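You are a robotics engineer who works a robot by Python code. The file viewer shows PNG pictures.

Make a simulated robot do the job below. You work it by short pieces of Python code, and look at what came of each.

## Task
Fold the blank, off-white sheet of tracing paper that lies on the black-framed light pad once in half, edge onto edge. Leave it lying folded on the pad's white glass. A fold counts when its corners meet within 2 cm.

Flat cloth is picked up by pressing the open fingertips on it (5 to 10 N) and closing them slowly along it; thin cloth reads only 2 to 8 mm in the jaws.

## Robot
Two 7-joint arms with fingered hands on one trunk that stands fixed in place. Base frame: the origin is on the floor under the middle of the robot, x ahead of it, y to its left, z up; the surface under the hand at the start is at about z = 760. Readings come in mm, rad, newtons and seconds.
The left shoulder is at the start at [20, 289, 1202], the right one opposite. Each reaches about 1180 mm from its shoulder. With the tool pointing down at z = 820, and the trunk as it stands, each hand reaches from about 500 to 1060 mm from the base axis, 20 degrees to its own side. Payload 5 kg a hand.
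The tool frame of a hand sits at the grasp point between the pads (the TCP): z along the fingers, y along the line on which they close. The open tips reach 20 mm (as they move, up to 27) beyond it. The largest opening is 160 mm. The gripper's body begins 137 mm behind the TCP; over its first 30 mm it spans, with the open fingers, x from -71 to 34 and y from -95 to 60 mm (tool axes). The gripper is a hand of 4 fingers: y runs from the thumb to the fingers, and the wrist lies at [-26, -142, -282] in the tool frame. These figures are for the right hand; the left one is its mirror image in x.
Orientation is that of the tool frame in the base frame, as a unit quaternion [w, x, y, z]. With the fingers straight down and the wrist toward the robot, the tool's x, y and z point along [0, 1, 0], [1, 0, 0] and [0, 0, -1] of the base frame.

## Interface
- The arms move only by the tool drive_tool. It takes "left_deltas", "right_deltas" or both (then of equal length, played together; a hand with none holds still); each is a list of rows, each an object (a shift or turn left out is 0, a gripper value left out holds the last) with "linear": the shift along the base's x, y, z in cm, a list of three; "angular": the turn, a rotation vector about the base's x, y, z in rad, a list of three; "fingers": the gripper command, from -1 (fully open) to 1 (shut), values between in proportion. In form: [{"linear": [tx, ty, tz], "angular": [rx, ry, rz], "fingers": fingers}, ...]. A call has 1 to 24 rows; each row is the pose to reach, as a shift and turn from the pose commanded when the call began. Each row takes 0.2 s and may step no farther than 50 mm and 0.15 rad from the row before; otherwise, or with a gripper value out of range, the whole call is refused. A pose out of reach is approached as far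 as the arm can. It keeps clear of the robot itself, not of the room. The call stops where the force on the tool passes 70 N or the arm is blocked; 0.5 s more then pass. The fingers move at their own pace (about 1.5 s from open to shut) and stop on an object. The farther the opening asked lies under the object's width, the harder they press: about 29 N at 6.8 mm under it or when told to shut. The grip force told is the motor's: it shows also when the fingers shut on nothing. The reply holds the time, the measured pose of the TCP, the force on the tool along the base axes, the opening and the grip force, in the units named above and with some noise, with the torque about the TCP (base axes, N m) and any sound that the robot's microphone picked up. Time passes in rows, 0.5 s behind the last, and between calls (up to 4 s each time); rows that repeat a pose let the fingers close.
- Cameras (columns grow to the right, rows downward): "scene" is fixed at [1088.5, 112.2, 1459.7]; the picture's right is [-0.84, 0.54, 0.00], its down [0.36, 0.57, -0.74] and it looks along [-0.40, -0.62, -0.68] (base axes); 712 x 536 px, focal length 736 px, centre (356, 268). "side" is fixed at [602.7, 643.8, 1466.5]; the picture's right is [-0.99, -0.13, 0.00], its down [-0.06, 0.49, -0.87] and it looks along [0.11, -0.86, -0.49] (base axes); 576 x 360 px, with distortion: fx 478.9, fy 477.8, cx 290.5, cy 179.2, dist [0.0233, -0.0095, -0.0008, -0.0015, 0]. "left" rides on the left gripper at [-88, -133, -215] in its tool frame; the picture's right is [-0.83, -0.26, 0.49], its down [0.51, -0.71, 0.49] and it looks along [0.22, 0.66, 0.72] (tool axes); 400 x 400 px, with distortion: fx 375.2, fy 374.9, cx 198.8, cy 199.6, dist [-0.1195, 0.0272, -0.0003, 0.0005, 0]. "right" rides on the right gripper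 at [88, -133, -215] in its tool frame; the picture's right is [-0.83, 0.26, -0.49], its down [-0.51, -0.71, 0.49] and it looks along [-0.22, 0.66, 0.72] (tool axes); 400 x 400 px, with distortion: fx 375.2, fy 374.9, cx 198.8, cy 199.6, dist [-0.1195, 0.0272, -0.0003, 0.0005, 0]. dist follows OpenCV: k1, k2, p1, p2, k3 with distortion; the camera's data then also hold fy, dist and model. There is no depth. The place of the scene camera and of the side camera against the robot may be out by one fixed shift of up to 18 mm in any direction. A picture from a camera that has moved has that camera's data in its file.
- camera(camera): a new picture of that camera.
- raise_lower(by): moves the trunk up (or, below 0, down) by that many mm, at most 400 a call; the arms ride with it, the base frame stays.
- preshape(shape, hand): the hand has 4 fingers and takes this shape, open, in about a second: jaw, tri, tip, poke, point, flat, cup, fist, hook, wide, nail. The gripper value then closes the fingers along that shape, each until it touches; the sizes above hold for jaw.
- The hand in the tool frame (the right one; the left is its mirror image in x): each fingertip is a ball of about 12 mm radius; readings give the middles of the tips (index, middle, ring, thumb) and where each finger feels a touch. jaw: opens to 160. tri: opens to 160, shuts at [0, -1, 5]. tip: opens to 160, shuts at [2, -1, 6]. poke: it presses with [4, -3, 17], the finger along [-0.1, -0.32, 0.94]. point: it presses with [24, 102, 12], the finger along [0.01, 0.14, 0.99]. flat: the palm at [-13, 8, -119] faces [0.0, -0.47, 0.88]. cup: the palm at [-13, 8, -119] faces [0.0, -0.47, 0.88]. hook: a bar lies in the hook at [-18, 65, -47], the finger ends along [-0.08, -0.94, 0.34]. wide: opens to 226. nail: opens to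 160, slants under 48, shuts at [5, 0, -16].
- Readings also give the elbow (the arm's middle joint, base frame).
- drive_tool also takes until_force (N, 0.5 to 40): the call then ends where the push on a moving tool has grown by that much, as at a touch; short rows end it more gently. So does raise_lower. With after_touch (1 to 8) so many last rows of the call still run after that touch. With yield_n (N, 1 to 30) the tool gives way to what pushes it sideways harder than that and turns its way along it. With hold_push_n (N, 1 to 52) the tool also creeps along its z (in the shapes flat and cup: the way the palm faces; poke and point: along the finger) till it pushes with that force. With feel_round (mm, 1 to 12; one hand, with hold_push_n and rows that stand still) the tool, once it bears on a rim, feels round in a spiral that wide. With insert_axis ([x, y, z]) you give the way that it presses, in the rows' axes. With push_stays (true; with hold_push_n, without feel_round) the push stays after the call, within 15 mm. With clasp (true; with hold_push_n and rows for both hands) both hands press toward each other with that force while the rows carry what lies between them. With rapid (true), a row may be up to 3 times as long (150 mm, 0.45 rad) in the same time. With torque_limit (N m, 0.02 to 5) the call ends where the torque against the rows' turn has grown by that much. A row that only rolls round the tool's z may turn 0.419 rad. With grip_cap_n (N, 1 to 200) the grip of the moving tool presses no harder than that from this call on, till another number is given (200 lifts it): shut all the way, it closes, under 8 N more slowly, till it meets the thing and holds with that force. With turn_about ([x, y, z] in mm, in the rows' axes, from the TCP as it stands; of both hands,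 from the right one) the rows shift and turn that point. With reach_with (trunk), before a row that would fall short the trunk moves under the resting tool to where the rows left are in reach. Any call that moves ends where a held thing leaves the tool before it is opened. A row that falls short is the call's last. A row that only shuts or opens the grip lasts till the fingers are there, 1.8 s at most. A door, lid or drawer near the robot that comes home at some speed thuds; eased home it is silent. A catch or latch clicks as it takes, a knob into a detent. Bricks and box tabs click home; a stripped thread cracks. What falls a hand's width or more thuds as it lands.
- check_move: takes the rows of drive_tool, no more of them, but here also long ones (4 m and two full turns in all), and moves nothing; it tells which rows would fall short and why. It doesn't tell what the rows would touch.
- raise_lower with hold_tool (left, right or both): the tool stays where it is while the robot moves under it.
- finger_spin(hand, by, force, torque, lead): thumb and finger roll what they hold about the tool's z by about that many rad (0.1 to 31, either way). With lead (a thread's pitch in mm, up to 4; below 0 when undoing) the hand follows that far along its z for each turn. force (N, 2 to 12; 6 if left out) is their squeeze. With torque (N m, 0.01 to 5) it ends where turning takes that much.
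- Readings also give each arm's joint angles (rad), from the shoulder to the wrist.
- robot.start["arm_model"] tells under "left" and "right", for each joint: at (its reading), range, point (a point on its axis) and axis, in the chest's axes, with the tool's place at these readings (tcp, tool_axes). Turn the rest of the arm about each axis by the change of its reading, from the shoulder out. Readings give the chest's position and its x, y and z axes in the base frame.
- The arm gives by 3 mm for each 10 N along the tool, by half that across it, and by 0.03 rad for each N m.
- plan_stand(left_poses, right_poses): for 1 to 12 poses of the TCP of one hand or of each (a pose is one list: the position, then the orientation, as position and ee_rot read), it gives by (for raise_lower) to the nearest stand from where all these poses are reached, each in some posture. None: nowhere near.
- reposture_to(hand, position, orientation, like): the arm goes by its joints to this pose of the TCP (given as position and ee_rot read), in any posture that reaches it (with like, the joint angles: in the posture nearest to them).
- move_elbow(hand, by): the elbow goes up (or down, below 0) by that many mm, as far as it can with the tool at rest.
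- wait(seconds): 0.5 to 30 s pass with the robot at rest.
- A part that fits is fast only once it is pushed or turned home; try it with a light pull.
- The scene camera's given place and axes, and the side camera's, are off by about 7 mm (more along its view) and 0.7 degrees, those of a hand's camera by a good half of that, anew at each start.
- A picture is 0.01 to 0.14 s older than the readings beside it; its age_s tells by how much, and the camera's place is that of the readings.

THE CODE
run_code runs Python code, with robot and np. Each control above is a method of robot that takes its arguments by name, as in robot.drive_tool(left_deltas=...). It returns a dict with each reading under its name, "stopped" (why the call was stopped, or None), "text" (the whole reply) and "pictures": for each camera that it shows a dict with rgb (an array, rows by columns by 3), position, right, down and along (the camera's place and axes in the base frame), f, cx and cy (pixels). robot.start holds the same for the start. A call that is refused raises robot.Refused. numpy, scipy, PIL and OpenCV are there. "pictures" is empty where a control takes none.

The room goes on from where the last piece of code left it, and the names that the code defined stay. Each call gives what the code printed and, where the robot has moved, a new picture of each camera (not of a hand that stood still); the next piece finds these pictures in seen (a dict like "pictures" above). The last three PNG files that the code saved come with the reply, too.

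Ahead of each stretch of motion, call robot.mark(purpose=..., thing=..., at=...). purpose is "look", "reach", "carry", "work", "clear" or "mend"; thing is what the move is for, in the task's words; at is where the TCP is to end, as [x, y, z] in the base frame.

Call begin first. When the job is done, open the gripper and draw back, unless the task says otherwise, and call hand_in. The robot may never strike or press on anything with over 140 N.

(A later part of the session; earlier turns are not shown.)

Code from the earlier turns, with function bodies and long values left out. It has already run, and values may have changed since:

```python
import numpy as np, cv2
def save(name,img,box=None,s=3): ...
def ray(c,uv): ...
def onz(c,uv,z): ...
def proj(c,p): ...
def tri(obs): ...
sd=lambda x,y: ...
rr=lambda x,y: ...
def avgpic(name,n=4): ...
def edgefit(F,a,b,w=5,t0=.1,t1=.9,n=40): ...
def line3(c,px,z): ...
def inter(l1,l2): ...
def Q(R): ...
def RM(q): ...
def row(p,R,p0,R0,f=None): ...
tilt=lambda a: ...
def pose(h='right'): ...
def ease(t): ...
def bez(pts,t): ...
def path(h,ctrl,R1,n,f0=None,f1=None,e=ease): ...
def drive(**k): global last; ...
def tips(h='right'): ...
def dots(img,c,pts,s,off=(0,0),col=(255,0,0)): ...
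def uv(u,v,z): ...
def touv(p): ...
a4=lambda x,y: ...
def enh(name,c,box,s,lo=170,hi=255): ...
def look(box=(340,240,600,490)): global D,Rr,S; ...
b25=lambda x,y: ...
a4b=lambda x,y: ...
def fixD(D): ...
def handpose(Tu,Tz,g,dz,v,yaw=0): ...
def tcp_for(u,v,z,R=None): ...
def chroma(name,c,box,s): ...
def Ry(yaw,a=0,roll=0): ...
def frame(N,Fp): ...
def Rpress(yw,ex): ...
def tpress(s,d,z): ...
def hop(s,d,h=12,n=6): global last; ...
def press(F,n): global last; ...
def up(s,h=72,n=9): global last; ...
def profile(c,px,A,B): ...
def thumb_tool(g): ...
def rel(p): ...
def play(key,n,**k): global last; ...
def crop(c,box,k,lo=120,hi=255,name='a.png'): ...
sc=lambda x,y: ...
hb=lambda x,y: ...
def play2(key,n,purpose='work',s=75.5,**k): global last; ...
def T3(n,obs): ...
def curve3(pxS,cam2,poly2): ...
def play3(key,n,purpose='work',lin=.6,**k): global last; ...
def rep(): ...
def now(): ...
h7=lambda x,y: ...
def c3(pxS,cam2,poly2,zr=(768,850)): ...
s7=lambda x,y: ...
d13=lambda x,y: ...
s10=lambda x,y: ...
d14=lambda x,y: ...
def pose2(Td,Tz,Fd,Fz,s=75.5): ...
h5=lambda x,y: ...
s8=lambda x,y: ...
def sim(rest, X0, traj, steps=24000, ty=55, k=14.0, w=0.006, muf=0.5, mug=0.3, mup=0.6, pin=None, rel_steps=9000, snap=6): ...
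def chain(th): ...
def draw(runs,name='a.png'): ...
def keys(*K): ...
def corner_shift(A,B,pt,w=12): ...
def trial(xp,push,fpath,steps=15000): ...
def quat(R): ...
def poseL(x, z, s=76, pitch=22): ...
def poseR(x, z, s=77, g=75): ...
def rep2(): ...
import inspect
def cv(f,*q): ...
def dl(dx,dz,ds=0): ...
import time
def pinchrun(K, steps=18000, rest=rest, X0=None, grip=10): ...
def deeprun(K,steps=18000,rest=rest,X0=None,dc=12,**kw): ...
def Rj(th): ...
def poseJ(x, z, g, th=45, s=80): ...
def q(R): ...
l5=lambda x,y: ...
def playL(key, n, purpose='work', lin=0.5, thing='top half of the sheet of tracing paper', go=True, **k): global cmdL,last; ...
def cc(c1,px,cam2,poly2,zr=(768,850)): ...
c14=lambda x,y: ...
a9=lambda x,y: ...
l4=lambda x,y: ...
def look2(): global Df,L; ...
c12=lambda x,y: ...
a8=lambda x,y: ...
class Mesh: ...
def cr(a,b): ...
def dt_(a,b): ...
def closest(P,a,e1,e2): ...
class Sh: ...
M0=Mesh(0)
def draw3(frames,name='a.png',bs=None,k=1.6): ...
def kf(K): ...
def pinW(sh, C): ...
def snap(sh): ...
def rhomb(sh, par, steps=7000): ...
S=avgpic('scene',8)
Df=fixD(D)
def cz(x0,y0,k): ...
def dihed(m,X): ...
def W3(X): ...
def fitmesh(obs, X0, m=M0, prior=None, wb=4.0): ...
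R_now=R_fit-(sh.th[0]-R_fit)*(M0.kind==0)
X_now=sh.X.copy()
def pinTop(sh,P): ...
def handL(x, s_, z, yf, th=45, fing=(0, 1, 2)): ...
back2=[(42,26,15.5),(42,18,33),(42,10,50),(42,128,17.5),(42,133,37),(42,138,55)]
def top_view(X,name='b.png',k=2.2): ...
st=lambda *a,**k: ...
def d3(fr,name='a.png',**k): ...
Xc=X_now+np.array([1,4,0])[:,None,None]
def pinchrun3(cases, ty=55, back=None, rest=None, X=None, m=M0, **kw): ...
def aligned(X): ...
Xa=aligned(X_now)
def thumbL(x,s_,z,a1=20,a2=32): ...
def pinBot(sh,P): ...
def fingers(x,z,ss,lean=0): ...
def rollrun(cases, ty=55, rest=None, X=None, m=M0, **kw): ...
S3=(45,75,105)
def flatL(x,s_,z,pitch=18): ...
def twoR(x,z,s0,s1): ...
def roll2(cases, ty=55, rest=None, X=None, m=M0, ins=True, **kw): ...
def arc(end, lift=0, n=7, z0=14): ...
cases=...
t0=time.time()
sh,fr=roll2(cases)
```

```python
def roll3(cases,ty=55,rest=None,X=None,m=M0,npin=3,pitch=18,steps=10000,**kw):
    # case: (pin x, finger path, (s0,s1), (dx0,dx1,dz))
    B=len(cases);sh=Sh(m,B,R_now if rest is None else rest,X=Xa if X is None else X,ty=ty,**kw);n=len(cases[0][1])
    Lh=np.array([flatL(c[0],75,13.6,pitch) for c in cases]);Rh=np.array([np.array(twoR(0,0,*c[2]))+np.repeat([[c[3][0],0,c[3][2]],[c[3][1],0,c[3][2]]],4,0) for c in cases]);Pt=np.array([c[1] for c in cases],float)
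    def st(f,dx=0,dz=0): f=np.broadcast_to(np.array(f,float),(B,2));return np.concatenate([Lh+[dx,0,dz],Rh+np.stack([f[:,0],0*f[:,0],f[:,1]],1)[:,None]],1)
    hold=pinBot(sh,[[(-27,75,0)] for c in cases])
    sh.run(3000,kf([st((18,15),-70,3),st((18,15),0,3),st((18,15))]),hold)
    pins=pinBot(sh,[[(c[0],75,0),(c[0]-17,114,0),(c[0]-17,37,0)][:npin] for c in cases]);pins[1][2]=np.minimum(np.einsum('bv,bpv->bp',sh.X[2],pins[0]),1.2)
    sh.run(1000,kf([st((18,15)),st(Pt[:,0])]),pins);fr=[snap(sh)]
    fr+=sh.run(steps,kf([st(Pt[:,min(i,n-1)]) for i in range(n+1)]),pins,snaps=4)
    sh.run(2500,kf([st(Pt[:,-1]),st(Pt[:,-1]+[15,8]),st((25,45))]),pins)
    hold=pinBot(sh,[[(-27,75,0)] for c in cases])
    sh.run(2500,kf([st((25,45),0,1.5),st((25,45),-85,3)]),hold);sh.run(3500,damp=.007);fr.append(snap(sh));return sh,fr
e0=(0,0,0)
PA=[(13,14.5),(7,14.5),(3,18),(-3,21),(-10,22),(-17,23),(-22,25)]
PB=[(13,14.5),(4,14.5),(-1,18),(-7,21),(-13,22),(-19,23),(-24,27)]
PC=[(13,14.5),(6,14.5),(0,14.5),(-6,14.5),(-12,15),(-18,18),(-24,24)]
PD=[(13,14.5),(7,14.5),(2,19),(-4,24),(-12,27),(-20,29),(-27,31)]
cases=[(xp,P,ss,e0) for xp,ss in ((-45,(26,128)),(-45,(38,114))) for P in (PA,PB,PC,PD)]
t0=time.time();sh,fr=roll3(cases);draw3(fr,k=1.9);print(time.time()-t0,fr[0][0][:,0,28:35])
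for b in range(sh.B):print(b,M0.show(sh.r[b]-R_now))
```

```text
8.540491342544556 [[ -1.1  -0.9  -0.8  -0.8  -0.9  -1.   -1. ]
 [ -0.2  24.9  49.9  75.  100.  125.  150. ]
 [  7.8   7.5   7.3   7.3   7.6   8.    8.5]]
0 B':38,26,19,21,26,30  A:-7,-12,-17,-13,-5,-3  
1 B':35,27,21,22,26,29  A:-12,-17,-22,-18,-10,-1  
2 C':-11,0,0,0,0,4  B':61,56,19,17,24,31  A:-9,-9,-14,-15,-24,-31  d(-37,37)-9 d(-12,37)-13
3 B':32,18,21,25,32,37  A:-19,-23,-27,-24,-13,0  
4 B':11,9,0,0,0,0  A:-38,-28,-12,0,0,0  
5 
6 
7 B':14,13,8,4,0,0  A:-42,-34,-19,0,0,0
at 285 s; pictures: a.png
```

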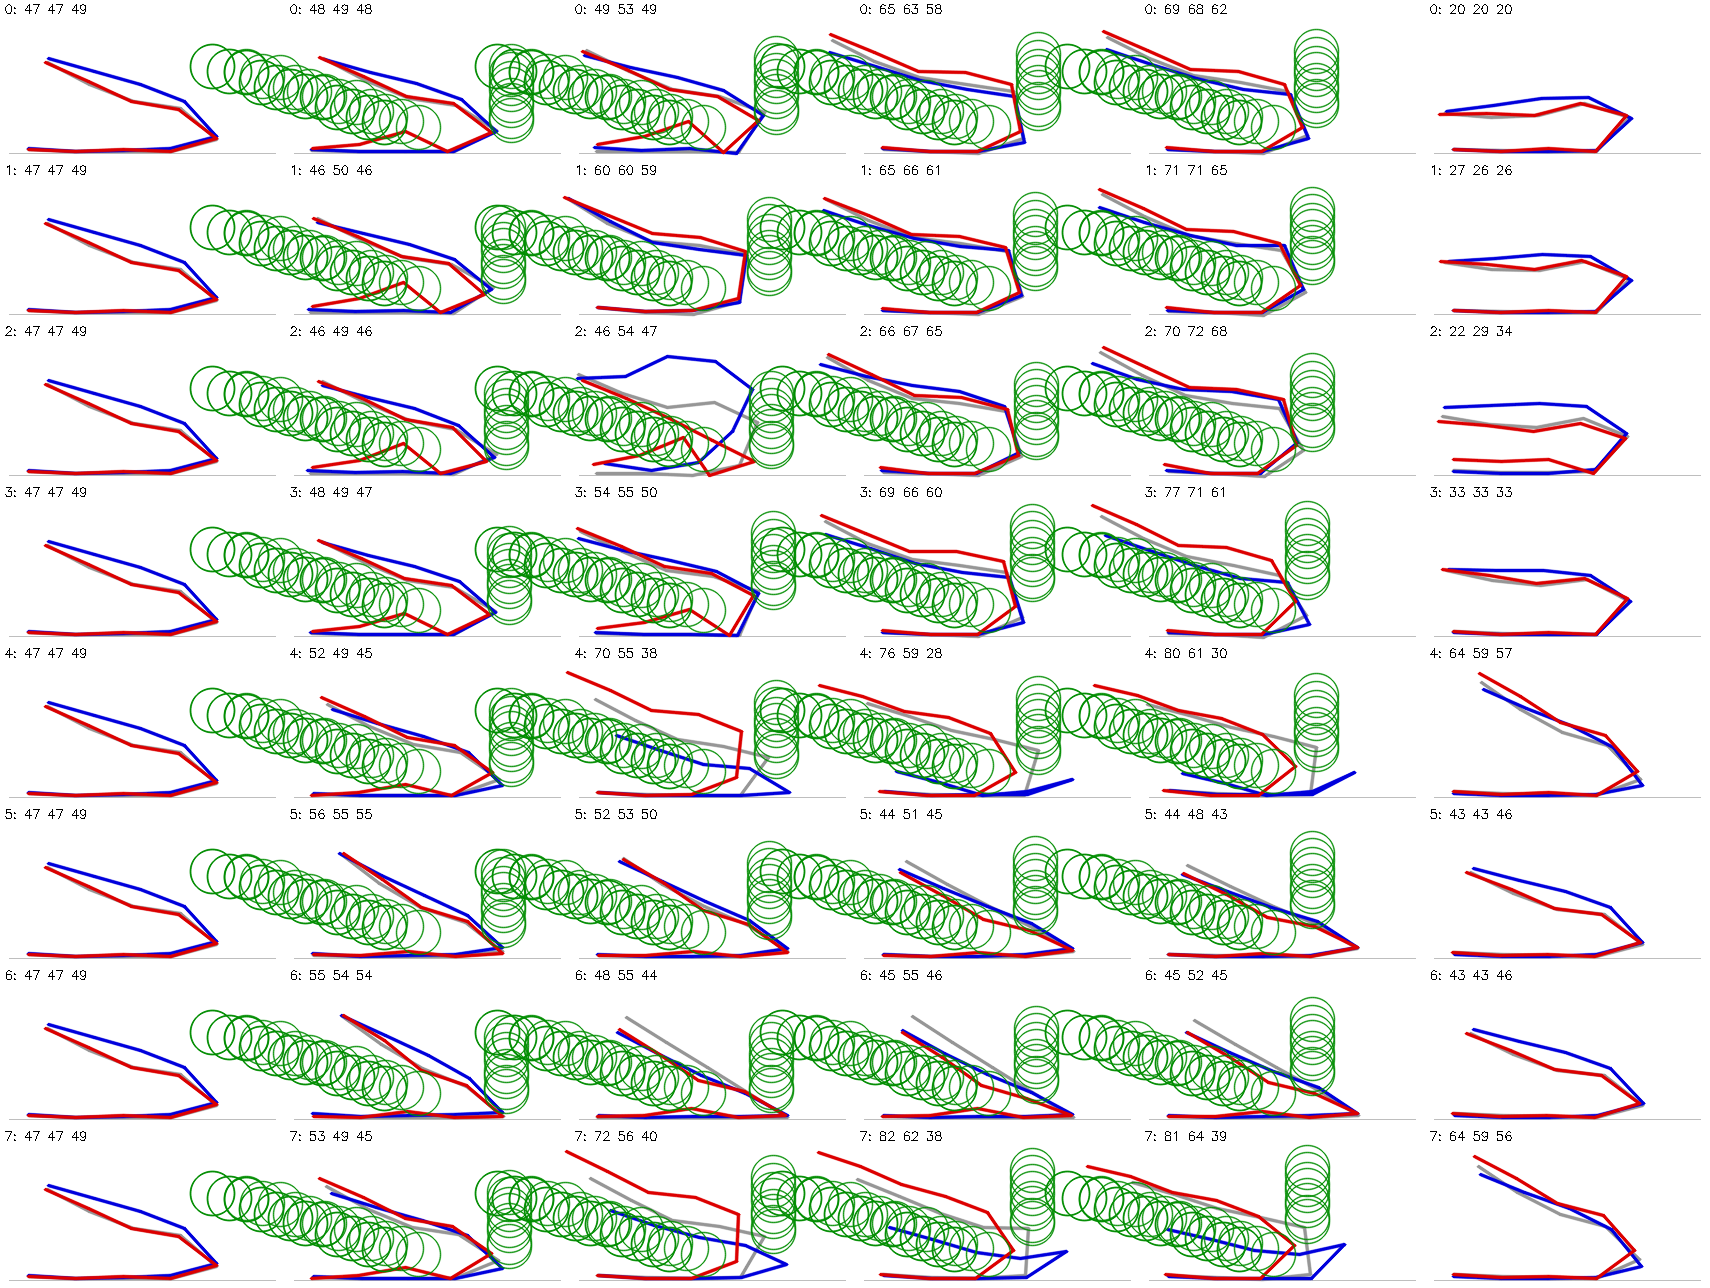

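```python
def edgerun(cases,ty=55,rest=None,X=None,m=M0,**kw):
    # case: (edge s, edge path [(x,z)], ceiling (dx,dz from the edge) or None, backstop x,z)
    B=len(cases);sh=Sh(m,B,R_now if rest is None else rest,X=Xa if X is None else X,ty=ty,**kw);n=len(cases[0][1])
    W=np.zeros((B,1,63),np.float32)
    for b,c in enumerate(cases): j=int(c[0]//25);f=c[0]/25-j;W[b,0,56+j]=1-f;W[b,0,57+j]=f
    E0=np.einsum('kbv,bpv->kbp',sh.X,W);Pt=np.array([[(E0[0,b,0],E0[2,b,0])]+list(c[1]) for b,c in enumerate(cases)],float);n+=1
    def st(P,up=0): return [twoR(*c[3],26,128)+[(P[b,0]-6,c[0],P[b,1]-12 if P[b,1]>26 else 14)]+[(P[b,0]+(c[2] or (0,99))[0],c[0]+o,P[b,1]+(c[2] or (0,99))[1]+up) for o in (11,-19,-49)] for b,c in enumerate(cases)]
    def tg(idx):
        f=kf([np.stack([Pt[:,i,0],E0[1,:,0],Pt[:,i,1]])[:,:,None] for i in idx]);return f
    idx=list(range(n))+[n-1]
    S_=[np.array(st(Pt[:,i],25 if i==0 else 0)) for i in idx]
    for q_ in S_: q_[:,8,2]=200
    fr=[snap(sh)]+sh.run(11000,kf(S_),(W,tg(idx)),snaps=4)
    idx=[n-1,2,1];S_=[np.array(st(Pt[:,i],0 if i==n-1 else 30)) for i in idx]
    for q_ in S_: q_[:,8,2]=200
    sh.run(4000,kf(S_),(W,tg(idx)));sh.run(4500,damp=.007);fr.append(snap(sh));return sh,fr
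cases=[(75,[(-88,25),(-70,15),(-55,14),(-42,14),(-32,14)],None,(13,15)),
(75,[(-88,25),(-70,15),(-55,14),(-48,14),(-42,14)],None,(13,15)),
(75,[(-88,25),(-70,25),(-55,25),(-42,25),(-32,25)],None,(13,15)),
(75,[(-90,30),(-80,30),(-70,30),(-62,30),(-55,30)],(38,-4),(13,15)),
(75,[(-90,25),(-80,22),(-70,20),(-62,20),(-55,20)],(34,5),(13,15)),
(75,[(-90,25),(-80,22),(-68,20),(-58,20),(-48,20)],(22,5),(13,15)),
(75,[(-90,25),(-80,18),(-68,14),(-58,14),(-48,14)],(22,10),(13,15)),
(90,[(-90,25),(-80,18),(-68,14),(-58,14),(-50,14)],(28,10),(13,15))]
sh,fr=edgerun(cases);draw3(fr,k=1.9)
for b in range(sh.B):print(b,M0.show(sh.r[b]-R_now))
```

```text
0 C:6,8,4,0,2,7  D:39,46,63,44,33,27  
1 D:9,26,53,30,18,11  
2 D:32,49,78,58,47,41  
3 D:0,0,-26,-8,0,0  
4 B:0,7,8,3,0,0  D:0,0,-17,0,0,0  
5 B:0,6,5,0,0,0  D:0,-11,-43,-23,0,0  
6 B:47,50,42,18,0,0  
7 B:32,45,43,35,6,0  C:-5,0,0,0,0,0  D:0,0,-5,0,0,0
at 285 s; pictures: a.png
```

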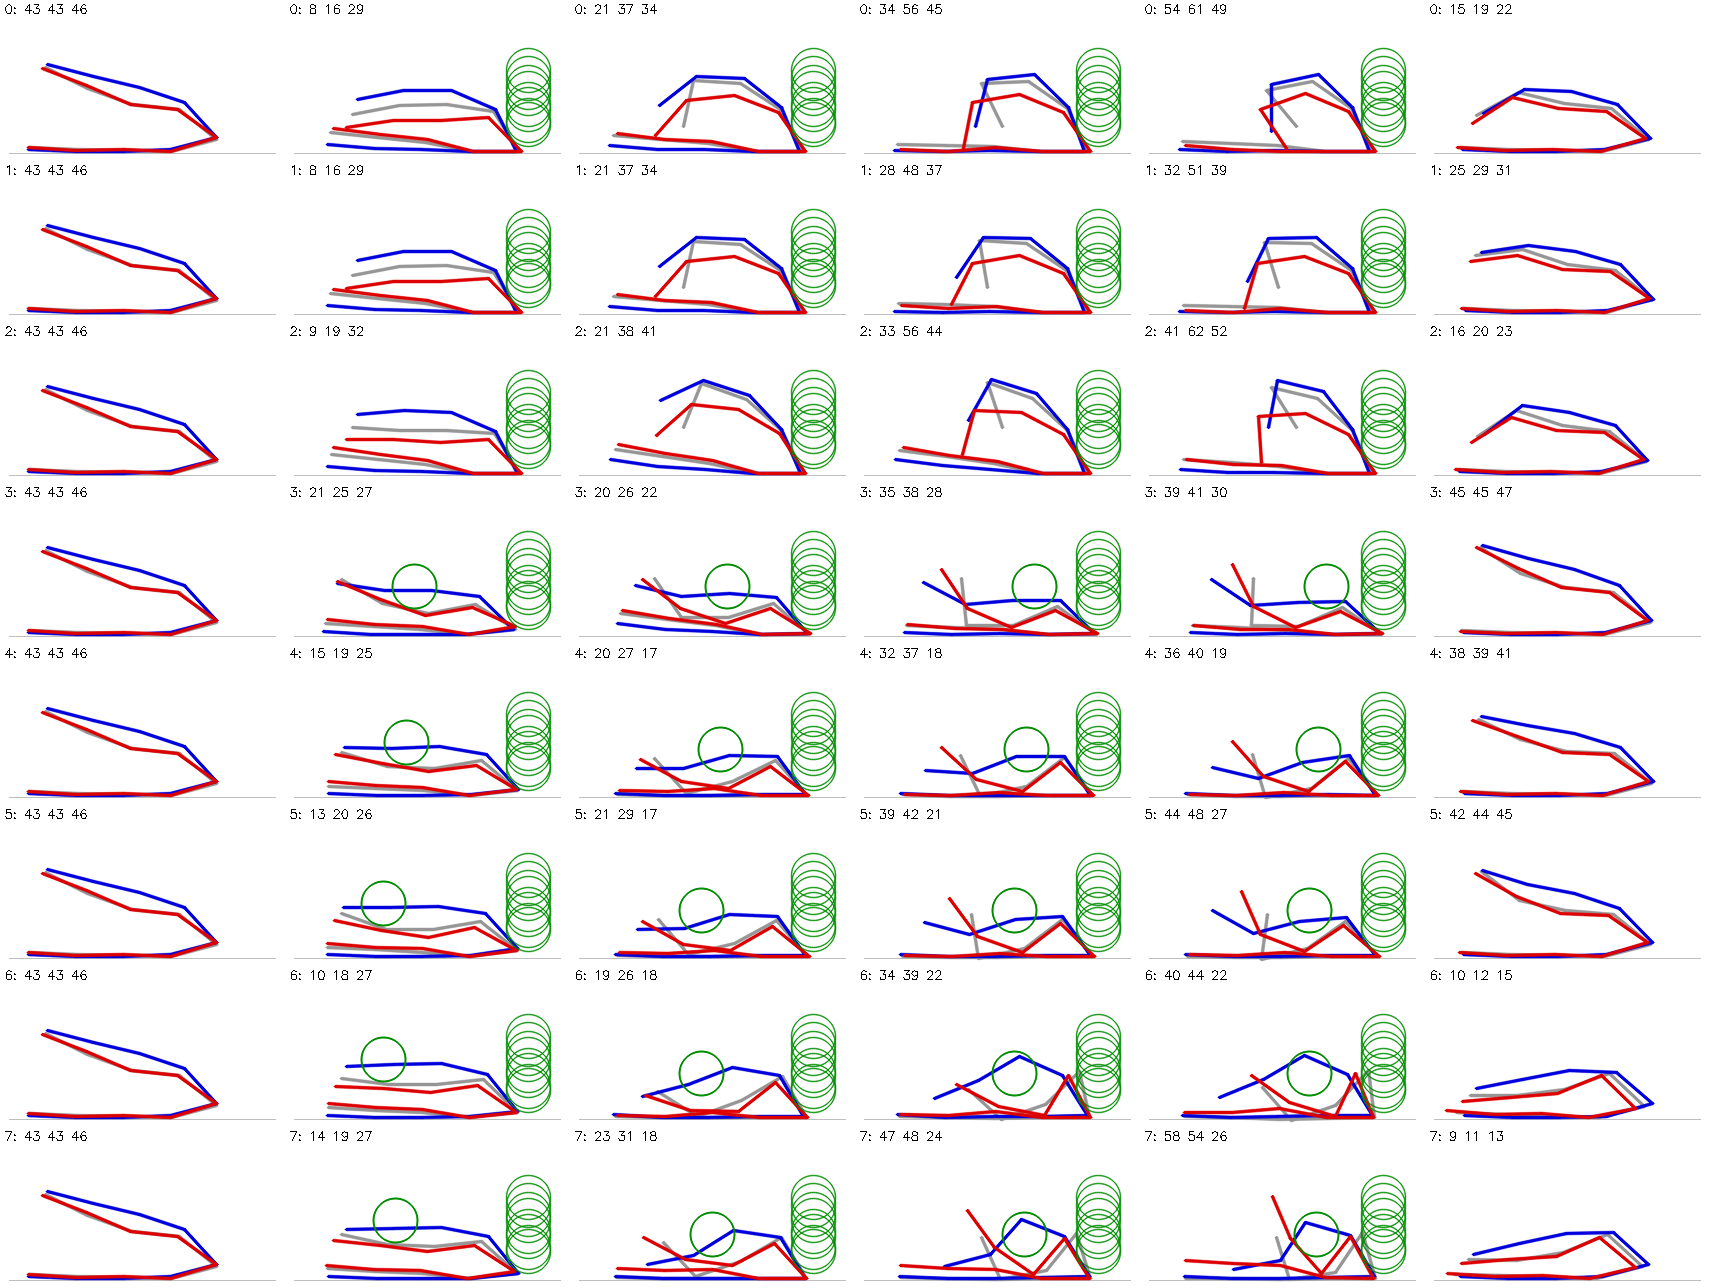

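```python
def mk(x1,z2,xe,ze,xm=None,zm=None):
    # flat push to x1, rise to z2 over 6 mm, on to the end point
    a=np.array([(13,14.5),(x1,14.5),(x1-5,(14.5+z2)/2+1),(x1-11,z2),(xe,ze)],float)
    d=np.r_[0,np.cumsum(np.linalg.norm(np.diff(a,axis=0),axis=1))];t=np.linspace(0,d[-1],12)
    return np.stack([np.interp(t,d,a[:,0]),np.interp(t,d,a[:,1])],1)
res3=[]
t0=time.time()
cases=[(xp,mk(x1,z2,xe,ze),(26,128),e0) for xp in (-42,-49) for x1,z2 in ((7,19),(4,18)) for xe,ze in ((-18,17),(-24,18),(-24,24),(-30,20))]
sh,fr=roll3(cases,pitch=12);g=sh.gaps()
for b,c in enumerate(cases):print(c[0],c[1][[3,-1]].ravel().round(),g[b].round(),M0.show(sh.r[b]-R_now))
draw3(fr,k=1.9,bs=[0,1,2,3,5,9,11,13]);print(time.time()-t0)
```

```text
-42 [  5.  16. -18.  17.] [13. 11. 12.] B':30,23,24,27,32,37  A:-14,-5,-8,-3,0,0  
-42 [  3.  17. -24.  18.] [13. 11. 11.] B':41,37,33,36,45,55  A:-19,-18,-23,-17,-6,0  
-42 [  3.  17. -24.  24.] [15. 14. 15.] B':29,23,24,29,38,45  A:-10,-12,-18,-12,-1,0  
-42 [  2.  18. -30.  20.] [48. 42. 38.] B':68,49,37,44,62,76  A:-93,-75,-50,-23,-24,-23  
-42 [  4.  14. -18.  17.] [16. 13. 12.] B':38,29,27,26,27,29  A:-22,-7,-8,-2,-4,0  
-42 [  3.  15. -24.  18.] [15. 12. 11.] B':47,41,34,36,44,53  A:-24,-21,-25,-17,-5,-6  
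-42 [  3.  15. -24.  24.] [19. 17. 17.] B':39,24,24,29,38,45  A:-23,-15,-19,-12,-2,-2  
-42 [  1.  16. -30.  20.] [48. 42. 38.] B':68,48,37,44,62,76  A:-93,-75,-49,-23,-24,-23  
-49 [  5.  16. -18.  17.] [11. 12. 13.] C':-1,0,0,0,0,0  B':43,32,10,11,14,18  
-49 [  3.  17. -24.  18.] [ 9.  8. 10.] B':45,34,20,24,28,36  A:0,0,-10,-13,-7,-2  
-49 [  3.  17. -24.  24.] [14. 15. 17.] B':43,33,9,10,11,15  A:0,0,-5,-3,0,0  
-49 [  2.  18. -30.  20.] [35. 39. 46.] B':43,34,32,44,64,87  A:-22,-22,-32,-41,-50,-59  
-49 [  4.  14. -18.  17.] [14. 16. 17.] C':-3,0,0,0,0,0  B':44,33,11,7,7,16  A:0,0,0,0,0,-1  
-49 [  3.  15. -24.  18.] [21. 21. 20.] C':-3,0,0,0,0,0  B':46,34,26,20,13,15  A:-14,-14,-17,-10,0,0  
-49 [  3.  15. -24.  24.] [14. 16. 17.] C':-2,0,0,0,0,0  B':47,32,7,7,7,14  A:0,0,-2,0,0,0  
-49 [  1.  16. -30.  20.] [40. 35. 31.] C':-2,0,0,0,14,28  B':80,64,48,31,12,14  A:-73,-66,-52,-25,-9,0  
12.627835512161255
at 285 s; pictures: a.png
```

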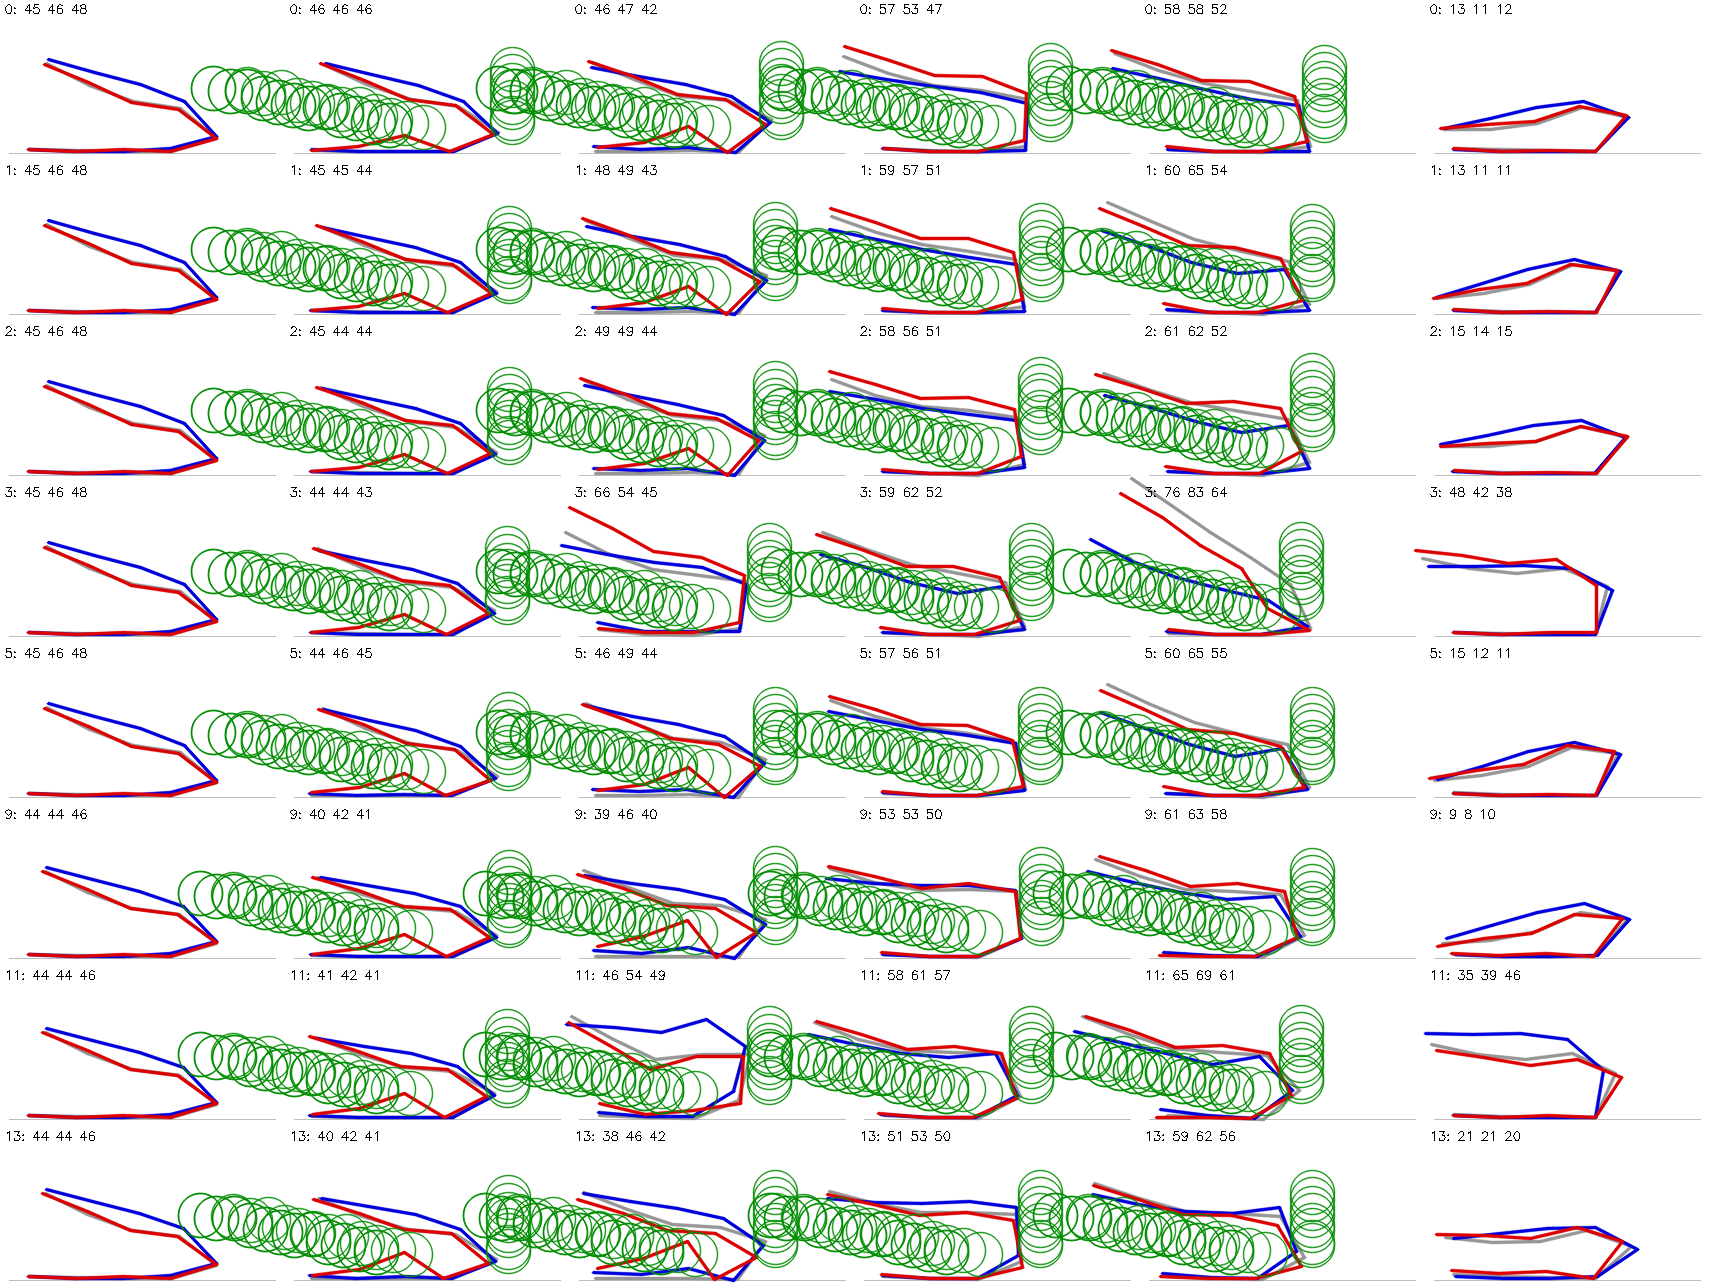

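```python
def restFor(m):
    r=np.zeros(len(m.H))
    for i in np.where(m.kind<2)[0]:
        k=np.where((np.abs(M0.mid-m.mid[i]).sum(1)<.1)&(M0.kind==m.kind[i]))[0][0];r[i]=R_now[k]
    return r
P=mk(6,19,-20,18)
errs=[(0,0,0),(2,-2,0),(-2,2,0),(0,0,1.5)]
for name,m,kw in (('mesh0 soft',M0,dict(ke=1.)),('mesh1',Mesh(1),{}),('mesh2',Mesh(2),dict(kd=1.))):
    cases=[(-45,P,(26,128),e) for e in errs]*2
    sh,fr=roll3(cases,pitch=12,ty=[57]*4+[45]*4,m=m,rest=R_now if m is M0 else restFor(m),**kw);g=sh.gaps()
    print(name,[tuple(x) for x in g.round().astype(int).tolist()])
```

```text
mesh0 soft [(9, 8, 9), (14, 13, 16), (18, 17, 19), (28, 26, 30), (12, 10, 9), (11, 11, 14), (18, 14, 13), (21, 19, 21)]
mesh1 [(6, 6, 7), (6, 5, 7), (11, 7, 5), (42, 39, 36), (11, 11, 12), (10, 12, 14), (17, 12, 8), (41, 38, 35)]
mesh2 [(4, 5, 7), (5, 7, 9), (8, 8, 8), (39, 40, 42), (10, 10, 10), (7, 11, 15), (17, 13, 9), (38, 38, 39)]
at 285 s; pictures: none, as the robot has not moved
```

```python
print('ring tip (-25.9,39.1,786.4), middle (-9.3,76.5,783.6)')
T3('ring DIP',[(S,a4(731,621)),(Df,sd(481,432))]);T3('ring PIP',[(S,a4(884,560)),(Df,sd(565,432))])
T3('mid DIP',[(S,a4(635,528)),(Df,sd(489,380))]);T3('mid PIP',[(S,a4(790,467)),(Df,sd(577,372))]);T3('ring MCP',[(S,(624,351.5)),(Df,sd(718,428))])
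def flatL(x,s_,z,pitch=8,up=(0,4.5,0)):
    t=np.radians(pitch);d=np.array([-np.cos(t),0,np.sin(t)]);n=np.array([np.sin(t),0,np.cos(t)]);out=[]
    for (dx,o),u_ in zip(((0,0),(17,39),(17,-38)),up):
        T=np.array([x-dx,s_+o,z+u_]);dd=d-np.array([0,o/39*.08,0])
        out+=[T+dd*k+n*(2.3 if k in(35,77,0) else 0)*(1 if k else .5) for k in (0,9,18,26,35,44,52,60,68,77,86,95)]
    return out
src=inspect.getsource(roll3).replace("[(c[0],75,0),(c[0]-17,114,0),(c[0]-17,37,0)]","[(c[0],75,0),(c[0]-17,37,0),(c[0]-17,114,0)]");exec(src)
errs=[(0,0,0),(2,-2,0),(-2,2,0),(0,0,.7)]
for npin in (1,2):
  for name,m,kw in (('mesh0',M0,dict(ke=2.)),('mesh1',Mesh(1),dict(ke=2.))):
    cases=[(xp,P,(26,128),e) for xp in (-42,-47) for e in errs]
    sh,fr=roll3(cases,pitch=9,ty=54,m=m,npin=npin,rest=R_now if m is M0 else restFor(m),**kw);g=sh.gaps()
    print(npin,name,[tuple(x) for x in g.round().astype(int).tolist()])
```

```text
ring tip (-25.9,39.1,786.4), middle (-9.3,76.5,783.6)
ring DIP [-51.3  28.9 801.6] [0.5 0.5]
ring PIP [-92.8  30.7 818. ] [1.1 1.1]
mid DIP [-34.6  65.9 801. ] [0.1 0.1]
mid PIP [-78.1  67.6 820.2] [1. 1.]
ring MCP [-162.    37.1  845.1] [2.2 2.2]
1 mesh0 [(17, 21, 26), (43, 43, 45), (44, 44, 46), (44, 44, 46), (22, 25, 31), (44, 44, 46), (44, 44, 46), (11, 15, 23)]
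1 mesh1 [(17, 15, 14), (42, 39, 36), (19, 18, 16), (42, 39, 36), (14, 12, 11), (42, 39, 36), (25, 23, 22), (26, 24, 24)]
2 mesh0 [(22, 23, 26), (60, 54, 51), (30, 32, 33), (26, 28, 30), (14, 16, 17), (49, 45, 41), (22, 25, 27), (40, 38, 36)]
2 mesh1 [(10, 7, 6), (42, 39, 36), (9, 8, 8), (31, 27, 24), (15, 13, 11), (40, 34, 29), (16, 13, 11), (22, 19, 17)]
at 285 s; pictures: none, as the robot has not moved
```

```python
def flatL(x,s_,z,pitch=19,up=(0,4.5,0)):
    out=[]
    for (dx,o),u_ in zip(((0,0),(17,39),(17,-38)),up):
        T=np.array([x-dx,s_+o,z+u_])
        for k in (0,9,18,29,38,47,56,65,74,83,92):
            h=np.interp(k,[0,29,74,150],[0,29*np.sin(np.radians(pitch+4)),29*np.sin(np.radians(pitch+4))+45*np.sin(np.radians(pitch)),29*np.sin(np.radians(pitch+4))+121*np.sin(np.radians(pitch))])
            out.append(T+[-k*.94,-o/39*.08*k,h+(2.3 if k in(29,74) else 0)])
    return out
R2=R_now+M0.rows({3:6,5:-5});sh=Sh(M0,1,R2,X=Xa);sh.run(4000,damp=.007);X2=aligned(sh.X);print(sh.gaps(),X2[2,0,28:35])
t0=time.time();out=[]
for npin in (1,2):
    cases=[(xp,mk(6,19,xe,ze),ss,e0) for ss in ((20,130),(32,118)) for xp,ends in ((-45,((-15,17),(-20,18))),(-53,((-19,17),(-24,18))),(-61,((-22,18),(-28,21)))) for xe,ze in ends]
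    sh,fr=roll3(cases,pitch=19,ty=54,npin=npin,rest=R2,X=X2,ke=2.);g=sh.gaps()
    for b,c in enumerate(cases):print(npin,c[0],c[2],c[1][-1].round(),g[b].round(),M0.show(sh.r[b]-R2))
draw3(fr,k=1.9,bs=range(6));print(time.time()-t0)
```

```text
[[43.  42.  44.5]] [11.  10.5 10.1  9.9 10.  10.4 10.8]
1 -45 (20, 130) [-15.  17.] [30. 28. 31.] B':11,8,7,6,9,12  
1 -45 (20, 130) [-20.  18.] [20. 19. 20.] B':23,20,18,15,16,19  A:0,0,-8,-5,0,0  
1 -53 (20, 130) [-19.  17.] [43. 41. 44.] B':0,0,0,0,0,2  
1 -53 (20, 130) [-24.  18.] [41. 40. 43.] C':12,0,0,0,0,0  B':0,0,0,0,0,2  
1 -61 (20, 130) [-22.  18.] [16. 16. 19.] B':14,15,16,19,26,35  A:0,-1,-4,-4,0,0  
1 -61 (20, 130) [-28.  21.] [32. 34. 41.] B':8,13,18,25,39,52  A:0,-6,-17,-25,-25,-19  
1 -45 (32, 118) [-15.  17.] [27. 26. 28.] B':13,10,9,8,11,13  
1 -45 (32, 118) [-20.  18.] [20. 19. 21.] B':21,21,20,19,21,22  A:0,-2,-11,-9,-2,0  
1 -53 (32, 118) [-19.  17.] [43. 42. 45.] 
1 -53 (32, 118) [-24.  18.] [40. 39. 42.] C':11,0,0,0,0,0  B':0,0,0,0,0,7  
1 -61 (32, 118) [-22.  18.] [14. 13. 17.] B':12,18,21,26,34,41  A:0,-2,-7,-8,-1,0  
1 -61 (32, 118) [-28.  21.] [38. 40. 47.] B':10,18,25,31,43,51  A:-5,-12,-25,-32,-33,-27  
2 -45 (20, 130) [-15.  17.] [29. 28. 30.] B':10,6,6,7,12,16  
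2 -45 (20, 130) [-20.  18.] [27. 25. 27.] B':19,18,17,19,25,30  A:-8,-12,-17,-13,-3,0  
2 -53 (20, 130) [-19.  17.] [37. 36. 38.] B':15,2,0,0,0,5  
2 -53 (20, 130) [-24.  18.] [35. 34. 36.] C':5,0,0,0,0,0  B':15,2,0,0,0,11  
2 -61 (20, 130) [-22.  18.] [28. 27. 29.] B':18,13,8,6,7,12  A:0,0,-4,-1,0,0  
2 -61 (20, 130) [-28.  21.] [41. 39. 41.] B':15,10,4,3,4,12  A:-6,-6,-12,-11,-1,0  
2 -45 (32, 118) [-15.  17.] [28. 26. 29.] B':7,7,8,10,15,18  
2 -45 (32, 118) [-20.  18.] [29. 28. 30.] B':17,21,22,23,29,32  A:-12,-16,-22,-18,-8,0  
2 -53 (32, 118) [-19.  17.] [41. 40. 43.] B':0,0,0,0,0,10  
2 -53 (32, 118) [-24.  18.] [38. 37. 40.] C':5,0,0,0,0,0  B':0,0,0,0,3,16  
2 -61 (32, 118) [-22.  18.] [42. 41. 43.] B':0,0,0,0,0,6  
2 -61 (32, 118) [-28.  21.] [37. 37. 42.] C':10,8,8,10,7,2  
20.26472544670105
at 285 s; pictures: a.png
```

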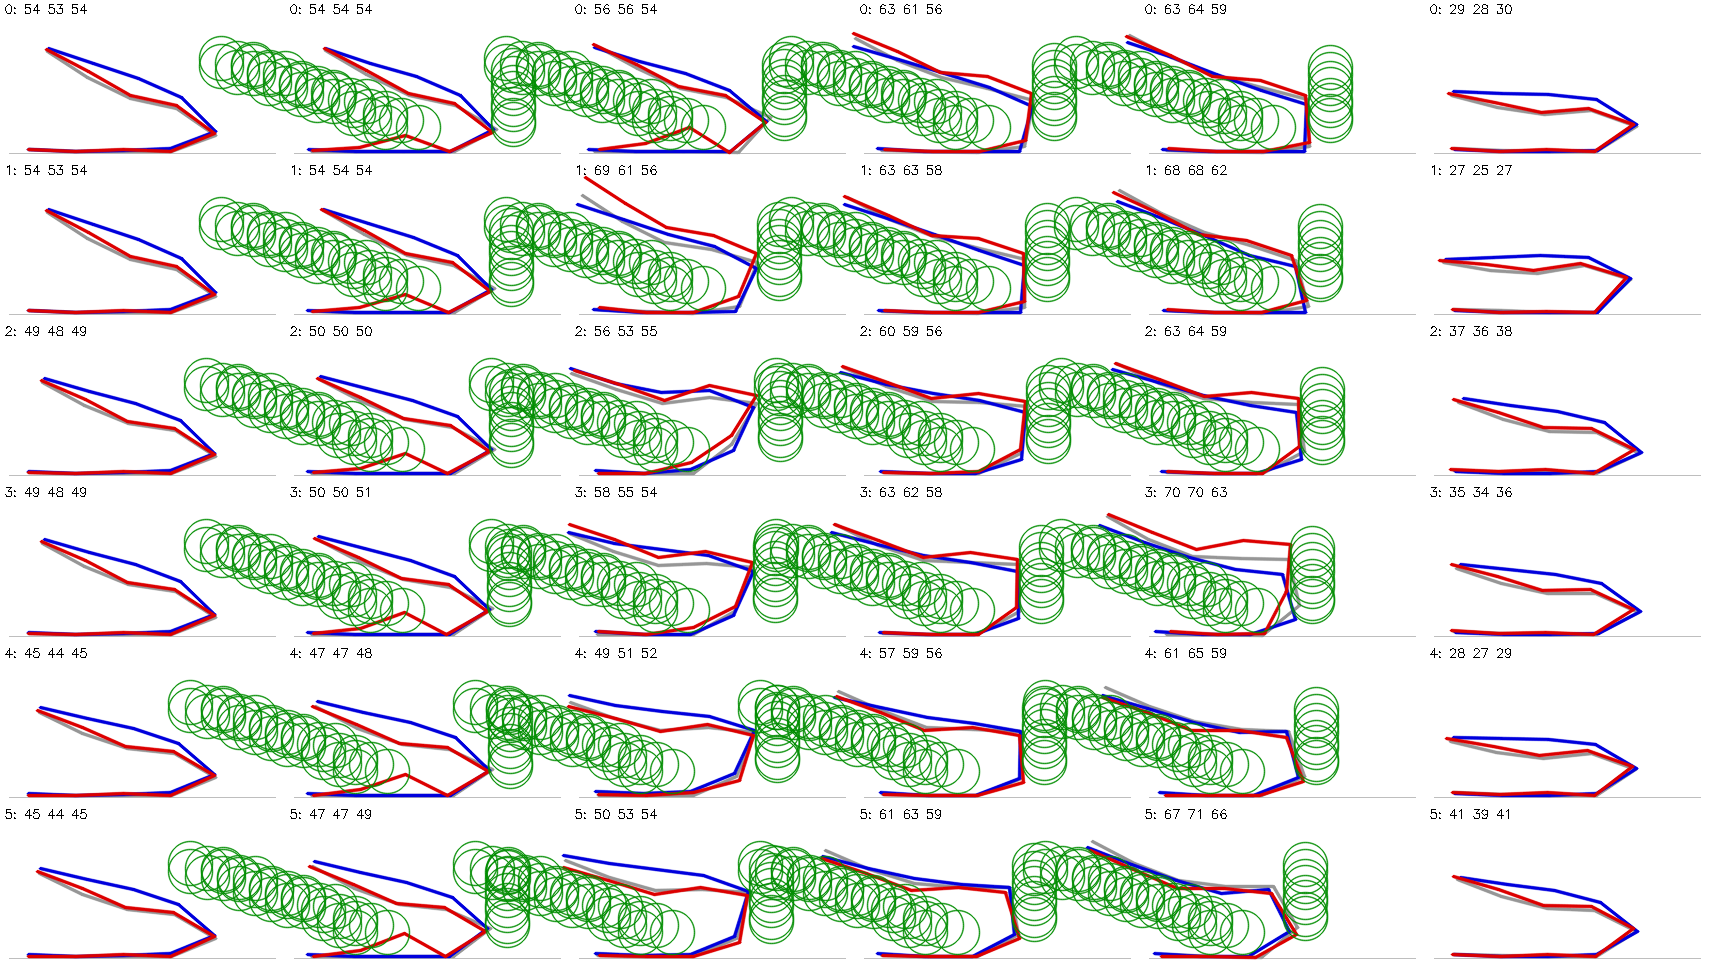

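```python
def jawL(x,s_,z,g,th):
    t=np.radians(th);y=np.array([np.cos(t),0,np.sin(t)]);zz=np.array([np.sin(t),0,-np.cos(t)]);a1=24.6+45-th-(41-g)*.2
    out=thumbL(x,s_,z,a1,a1+11)[:8];T=np.array([x,s_,z],float);af=np.radians(43+(40-g)*.25);d=-zz*np.cos(af)+y*np.sin(af)
    for o,dz in ((11,2),(-19,2),(-49,-4)): out+=[T+y*(g+25.5)+zz*dz+np.array([0,o,0])+d*k for k in (0,10,20)]
    return out
def jawrun(cases,ty=55,rest=None,X=None,m=M0,back=(13,15,22,128),**kw):
    # case: (s, gap, pitch, thumb path [(x,z)])
    B=len(cases);sh=Sh(m,B,R_now if rest is None else rest,X=Xa if X is None else X,ty=ty,**kw);n=len(cases[0][3])
    H=np.array([jawL(0,c[0],0,c[1],c[2]) for c in cases]);Rh=np.array([twoR(*back)]*B);Pt=np.array([c[3] for c in cases],float)
    def st(f): return np.concatenate([H+np.stack([f[:,0],0*f[:,0],f[:,1]],1)[:,None],Rh],1)
    fr=sh.run(3000,kf([st(Pt[:,0]+[0,40]),st(Pt[:,0]+[0,12]),st(Pt[:,0])]),snaps=1)
    fr+=sh.run(10000,kf([st(Pt[:,min(i,n-1)]) for i in range(n+1)]),snaps=4)
    sh.run(5000,kf([st(Pt[:,-1]),st(Pt[:,-1]+[-18,1]),st(Pt[:,-1]+[-36,3]),st(Pt[:,-1]+[-55,20]),st(Pt[:,-1]+[-75,60])]));sh.run(4000,damp=.007);fr.append(snap(sh));return sh,fr
def line(x0,x1,z): return [(x,z) for x in np.linspace(x0,x1,6)]
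cases=[(85,g,th,line(-114,-60,16.5)) for g,th in ((8,8),(8,16),(16,6),(16,13),(16,20),(26,5),(26,12),(26,18))]
sh,fr=jawrun(cases,ke=2.,rest=R2,X=X2);draw3(fr,k=1.9)
for b,c in enumerate(cases):print(c[:3],sh.gaps()[b].round(),M0.show(sh.r[b]-R2))
```

```text
(85, 8, 8) [43. 42. 45.] 
(85, 8, 16) [43. 42. 45.] 
(85, 16, 6) [43. 42. 45.] 
(85, 16, 13) [43. 42. 45.] 
(85, 16, 20) [43. 42. 44.] B:0,0,1,0,0,0  
(85, 26, 5) [43. 42. 45.] 
(85, 26, 12) [43. 42. 45.] 
(85, 26, 18) [43. 42. 45.]
at 285 s; pictures: a.png
```

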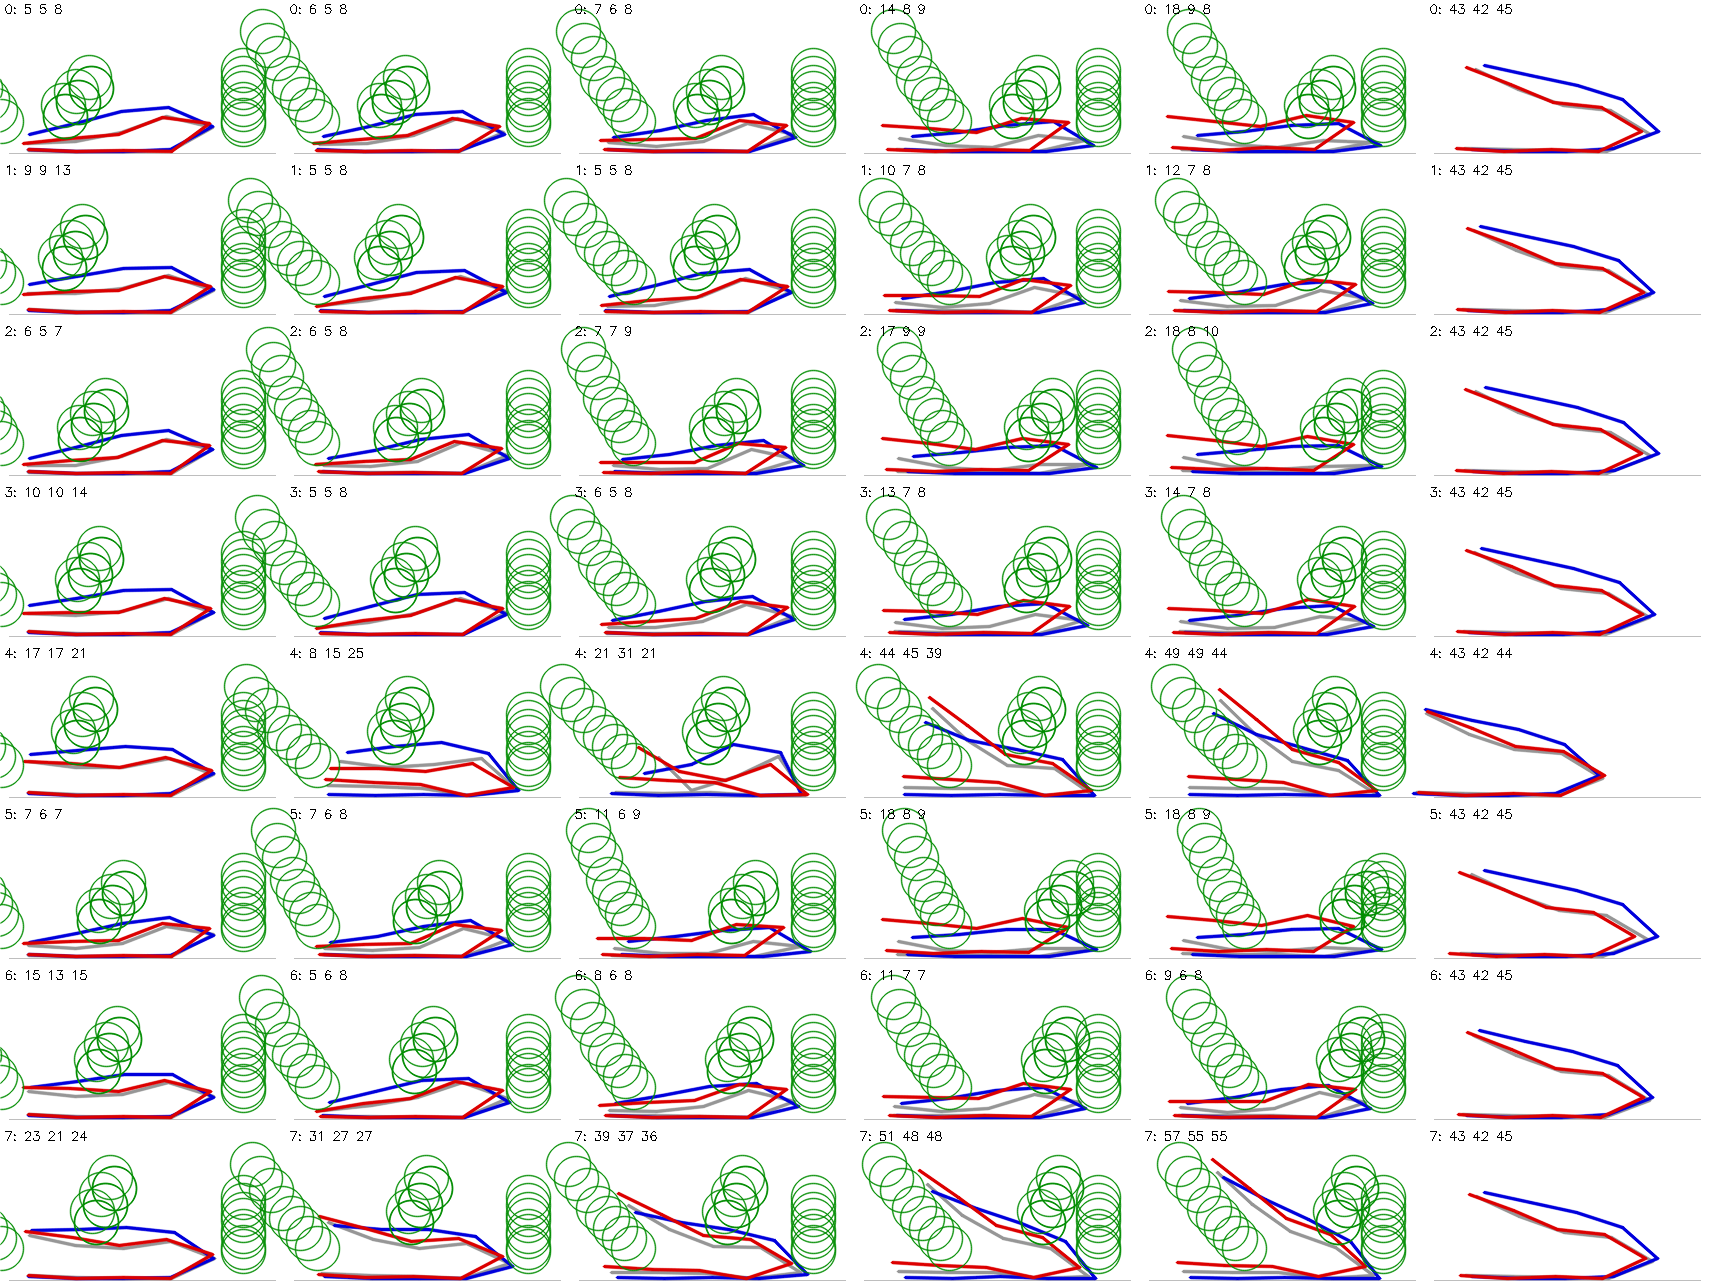

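```python
flatL.__defaults__=(14,(0,.5,.5))
t0=time.time()
for name,m in (('m0',M0),('m1',Mesh(1))):
    cases=[(xp,mk(6,z2,xe,ze),(22,128),e0) for xp in (-40,-44,-48) for z2,xe,ze in ((19,-15,17),(19,-19,17),(19,-23,18),(15,-19,15))]
    rr=R2 if m is M0 else restFor(m)+m.rows({3:6,5:-5})
    sh,fr=roll3(cases,pitch=14,ty=54,npin=3,rest=rr,X=X2,ke=2.,m=m);g=sh.gaps()
    for b,c in enumerate(cases):print(name,c[0],c[1][-1].round(),g[b].round(),m.show(sh.r[b]-rr))
draw3(fr,k=1.9,bs=[1,4,5,6,7,10]);print(time.time()-t0)
```

```text
m0 -40 [-15.  17.] [22. 21. 24.] B':12,11,11,14,19,24  
m0 -40 [-19.  17.] [14. 13. 15.] B':24,21,19,23,31,37  A:-2,-7,-12,-4,0,0  
m0 -40 [-23.  18.] [38. 32. 28.] B':39,29,22,28,40,50  A:-52,-46,-33,-13,0,0  
m0 -40 [-19.  15.] [15. 13. 15.] B':26,23,20,22,27,33  A:-1,-6,-12,-3,0,-1  
m0 -44 [-15.  17.] [25. 23. 27.] B':9,7,8,12,18,23  
m0 -44 [-19.  17.] [18. 17. 19.] B':18,18,19,23,30,36  A:-2,-7,-13,-8,0,0  
m0 -44 [-23.  18.] [25. 22. 22.] B':34,31,28,31,39,48  A:-24,-27,-29,-20,-9,0  
m0 -44 [-19.  15.] [18. 18. 20.] B':16,15,17,20,26,32  A:0,-1,-10,-7,0,0  
m0 -48 [-15.  17.] [35. 33. 35.] B':12,3,1,2,6,10  
m0 -48 [-19.  17.] [21. 20. 22.] B':15,14,12,14,19,25  A:0,0,-5,-1,0,0  
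m0 -48 [-23.  18.] [25. 23. 25.] B':27,27,26,28,34,42  A:-12,-17,-26,-22,-13,-1  
m0 -48 [-19.  15.] [24. 24. 26.] C':-5,0,0,0,0,0  B':39,30,0,0,0,4  
m1 -40 [-15.  17.] [19. 16. 14.] B':20,16,12,11,13,16  
m1 -40 [-19.  17.] [10.  8.  7.] B':34,28,21,20,23,28  A:0,0,-5,-11,0,0  
m1 -40 [-23.  18.] [26. 31. 33.] B':49,38,26,22,28,41  A:0,-7,-15,-34,-45,-42  
m1 -40 [-19.  15.] [13. 11.  9.] B':32,25,19,17,19,22  A:0,0,-4,-9,0,0  
m1 -44 [-15.  17.] [25. 22. 19.] B':19,14,8,7,7,9  
m1 -44 [-19.  17.] [12. 10.  8.] B':34,27,21,20,21,24  A:0,0,-7,-11,0,0  
m1 -44 [-23.  18.] [17. 17. 16.] B':47,38,29,29,33,38  A:-3,-12,-24,-28,-19,-12  
m1 -44 [-19.  15.] [13. 10.  9.] B':29,23,18,18,19,33  A:0,0,-7,-10,0,0  
m1 -48 [-15.  17.] [35. 32. 29.] B':10,5,0,0,1,5  
m1 -48 [-19.  17.] [18. 15. 13.] B':25,18,13,12,14,17  A:0,0,-1,-3,0,0  
m1 -48 [-23.  18.] [22. 19. 16.] B':44,34,27,26,26,27  A:-7,-17,-25,-24,-10,-1  
m1 -48 [-19.  15.] [19. 16. 13.] C':0,0,0,0,0,-5  B':4,2,0,2,31,42  
20.026904582977295
at 285 s; pictures: a.png
```

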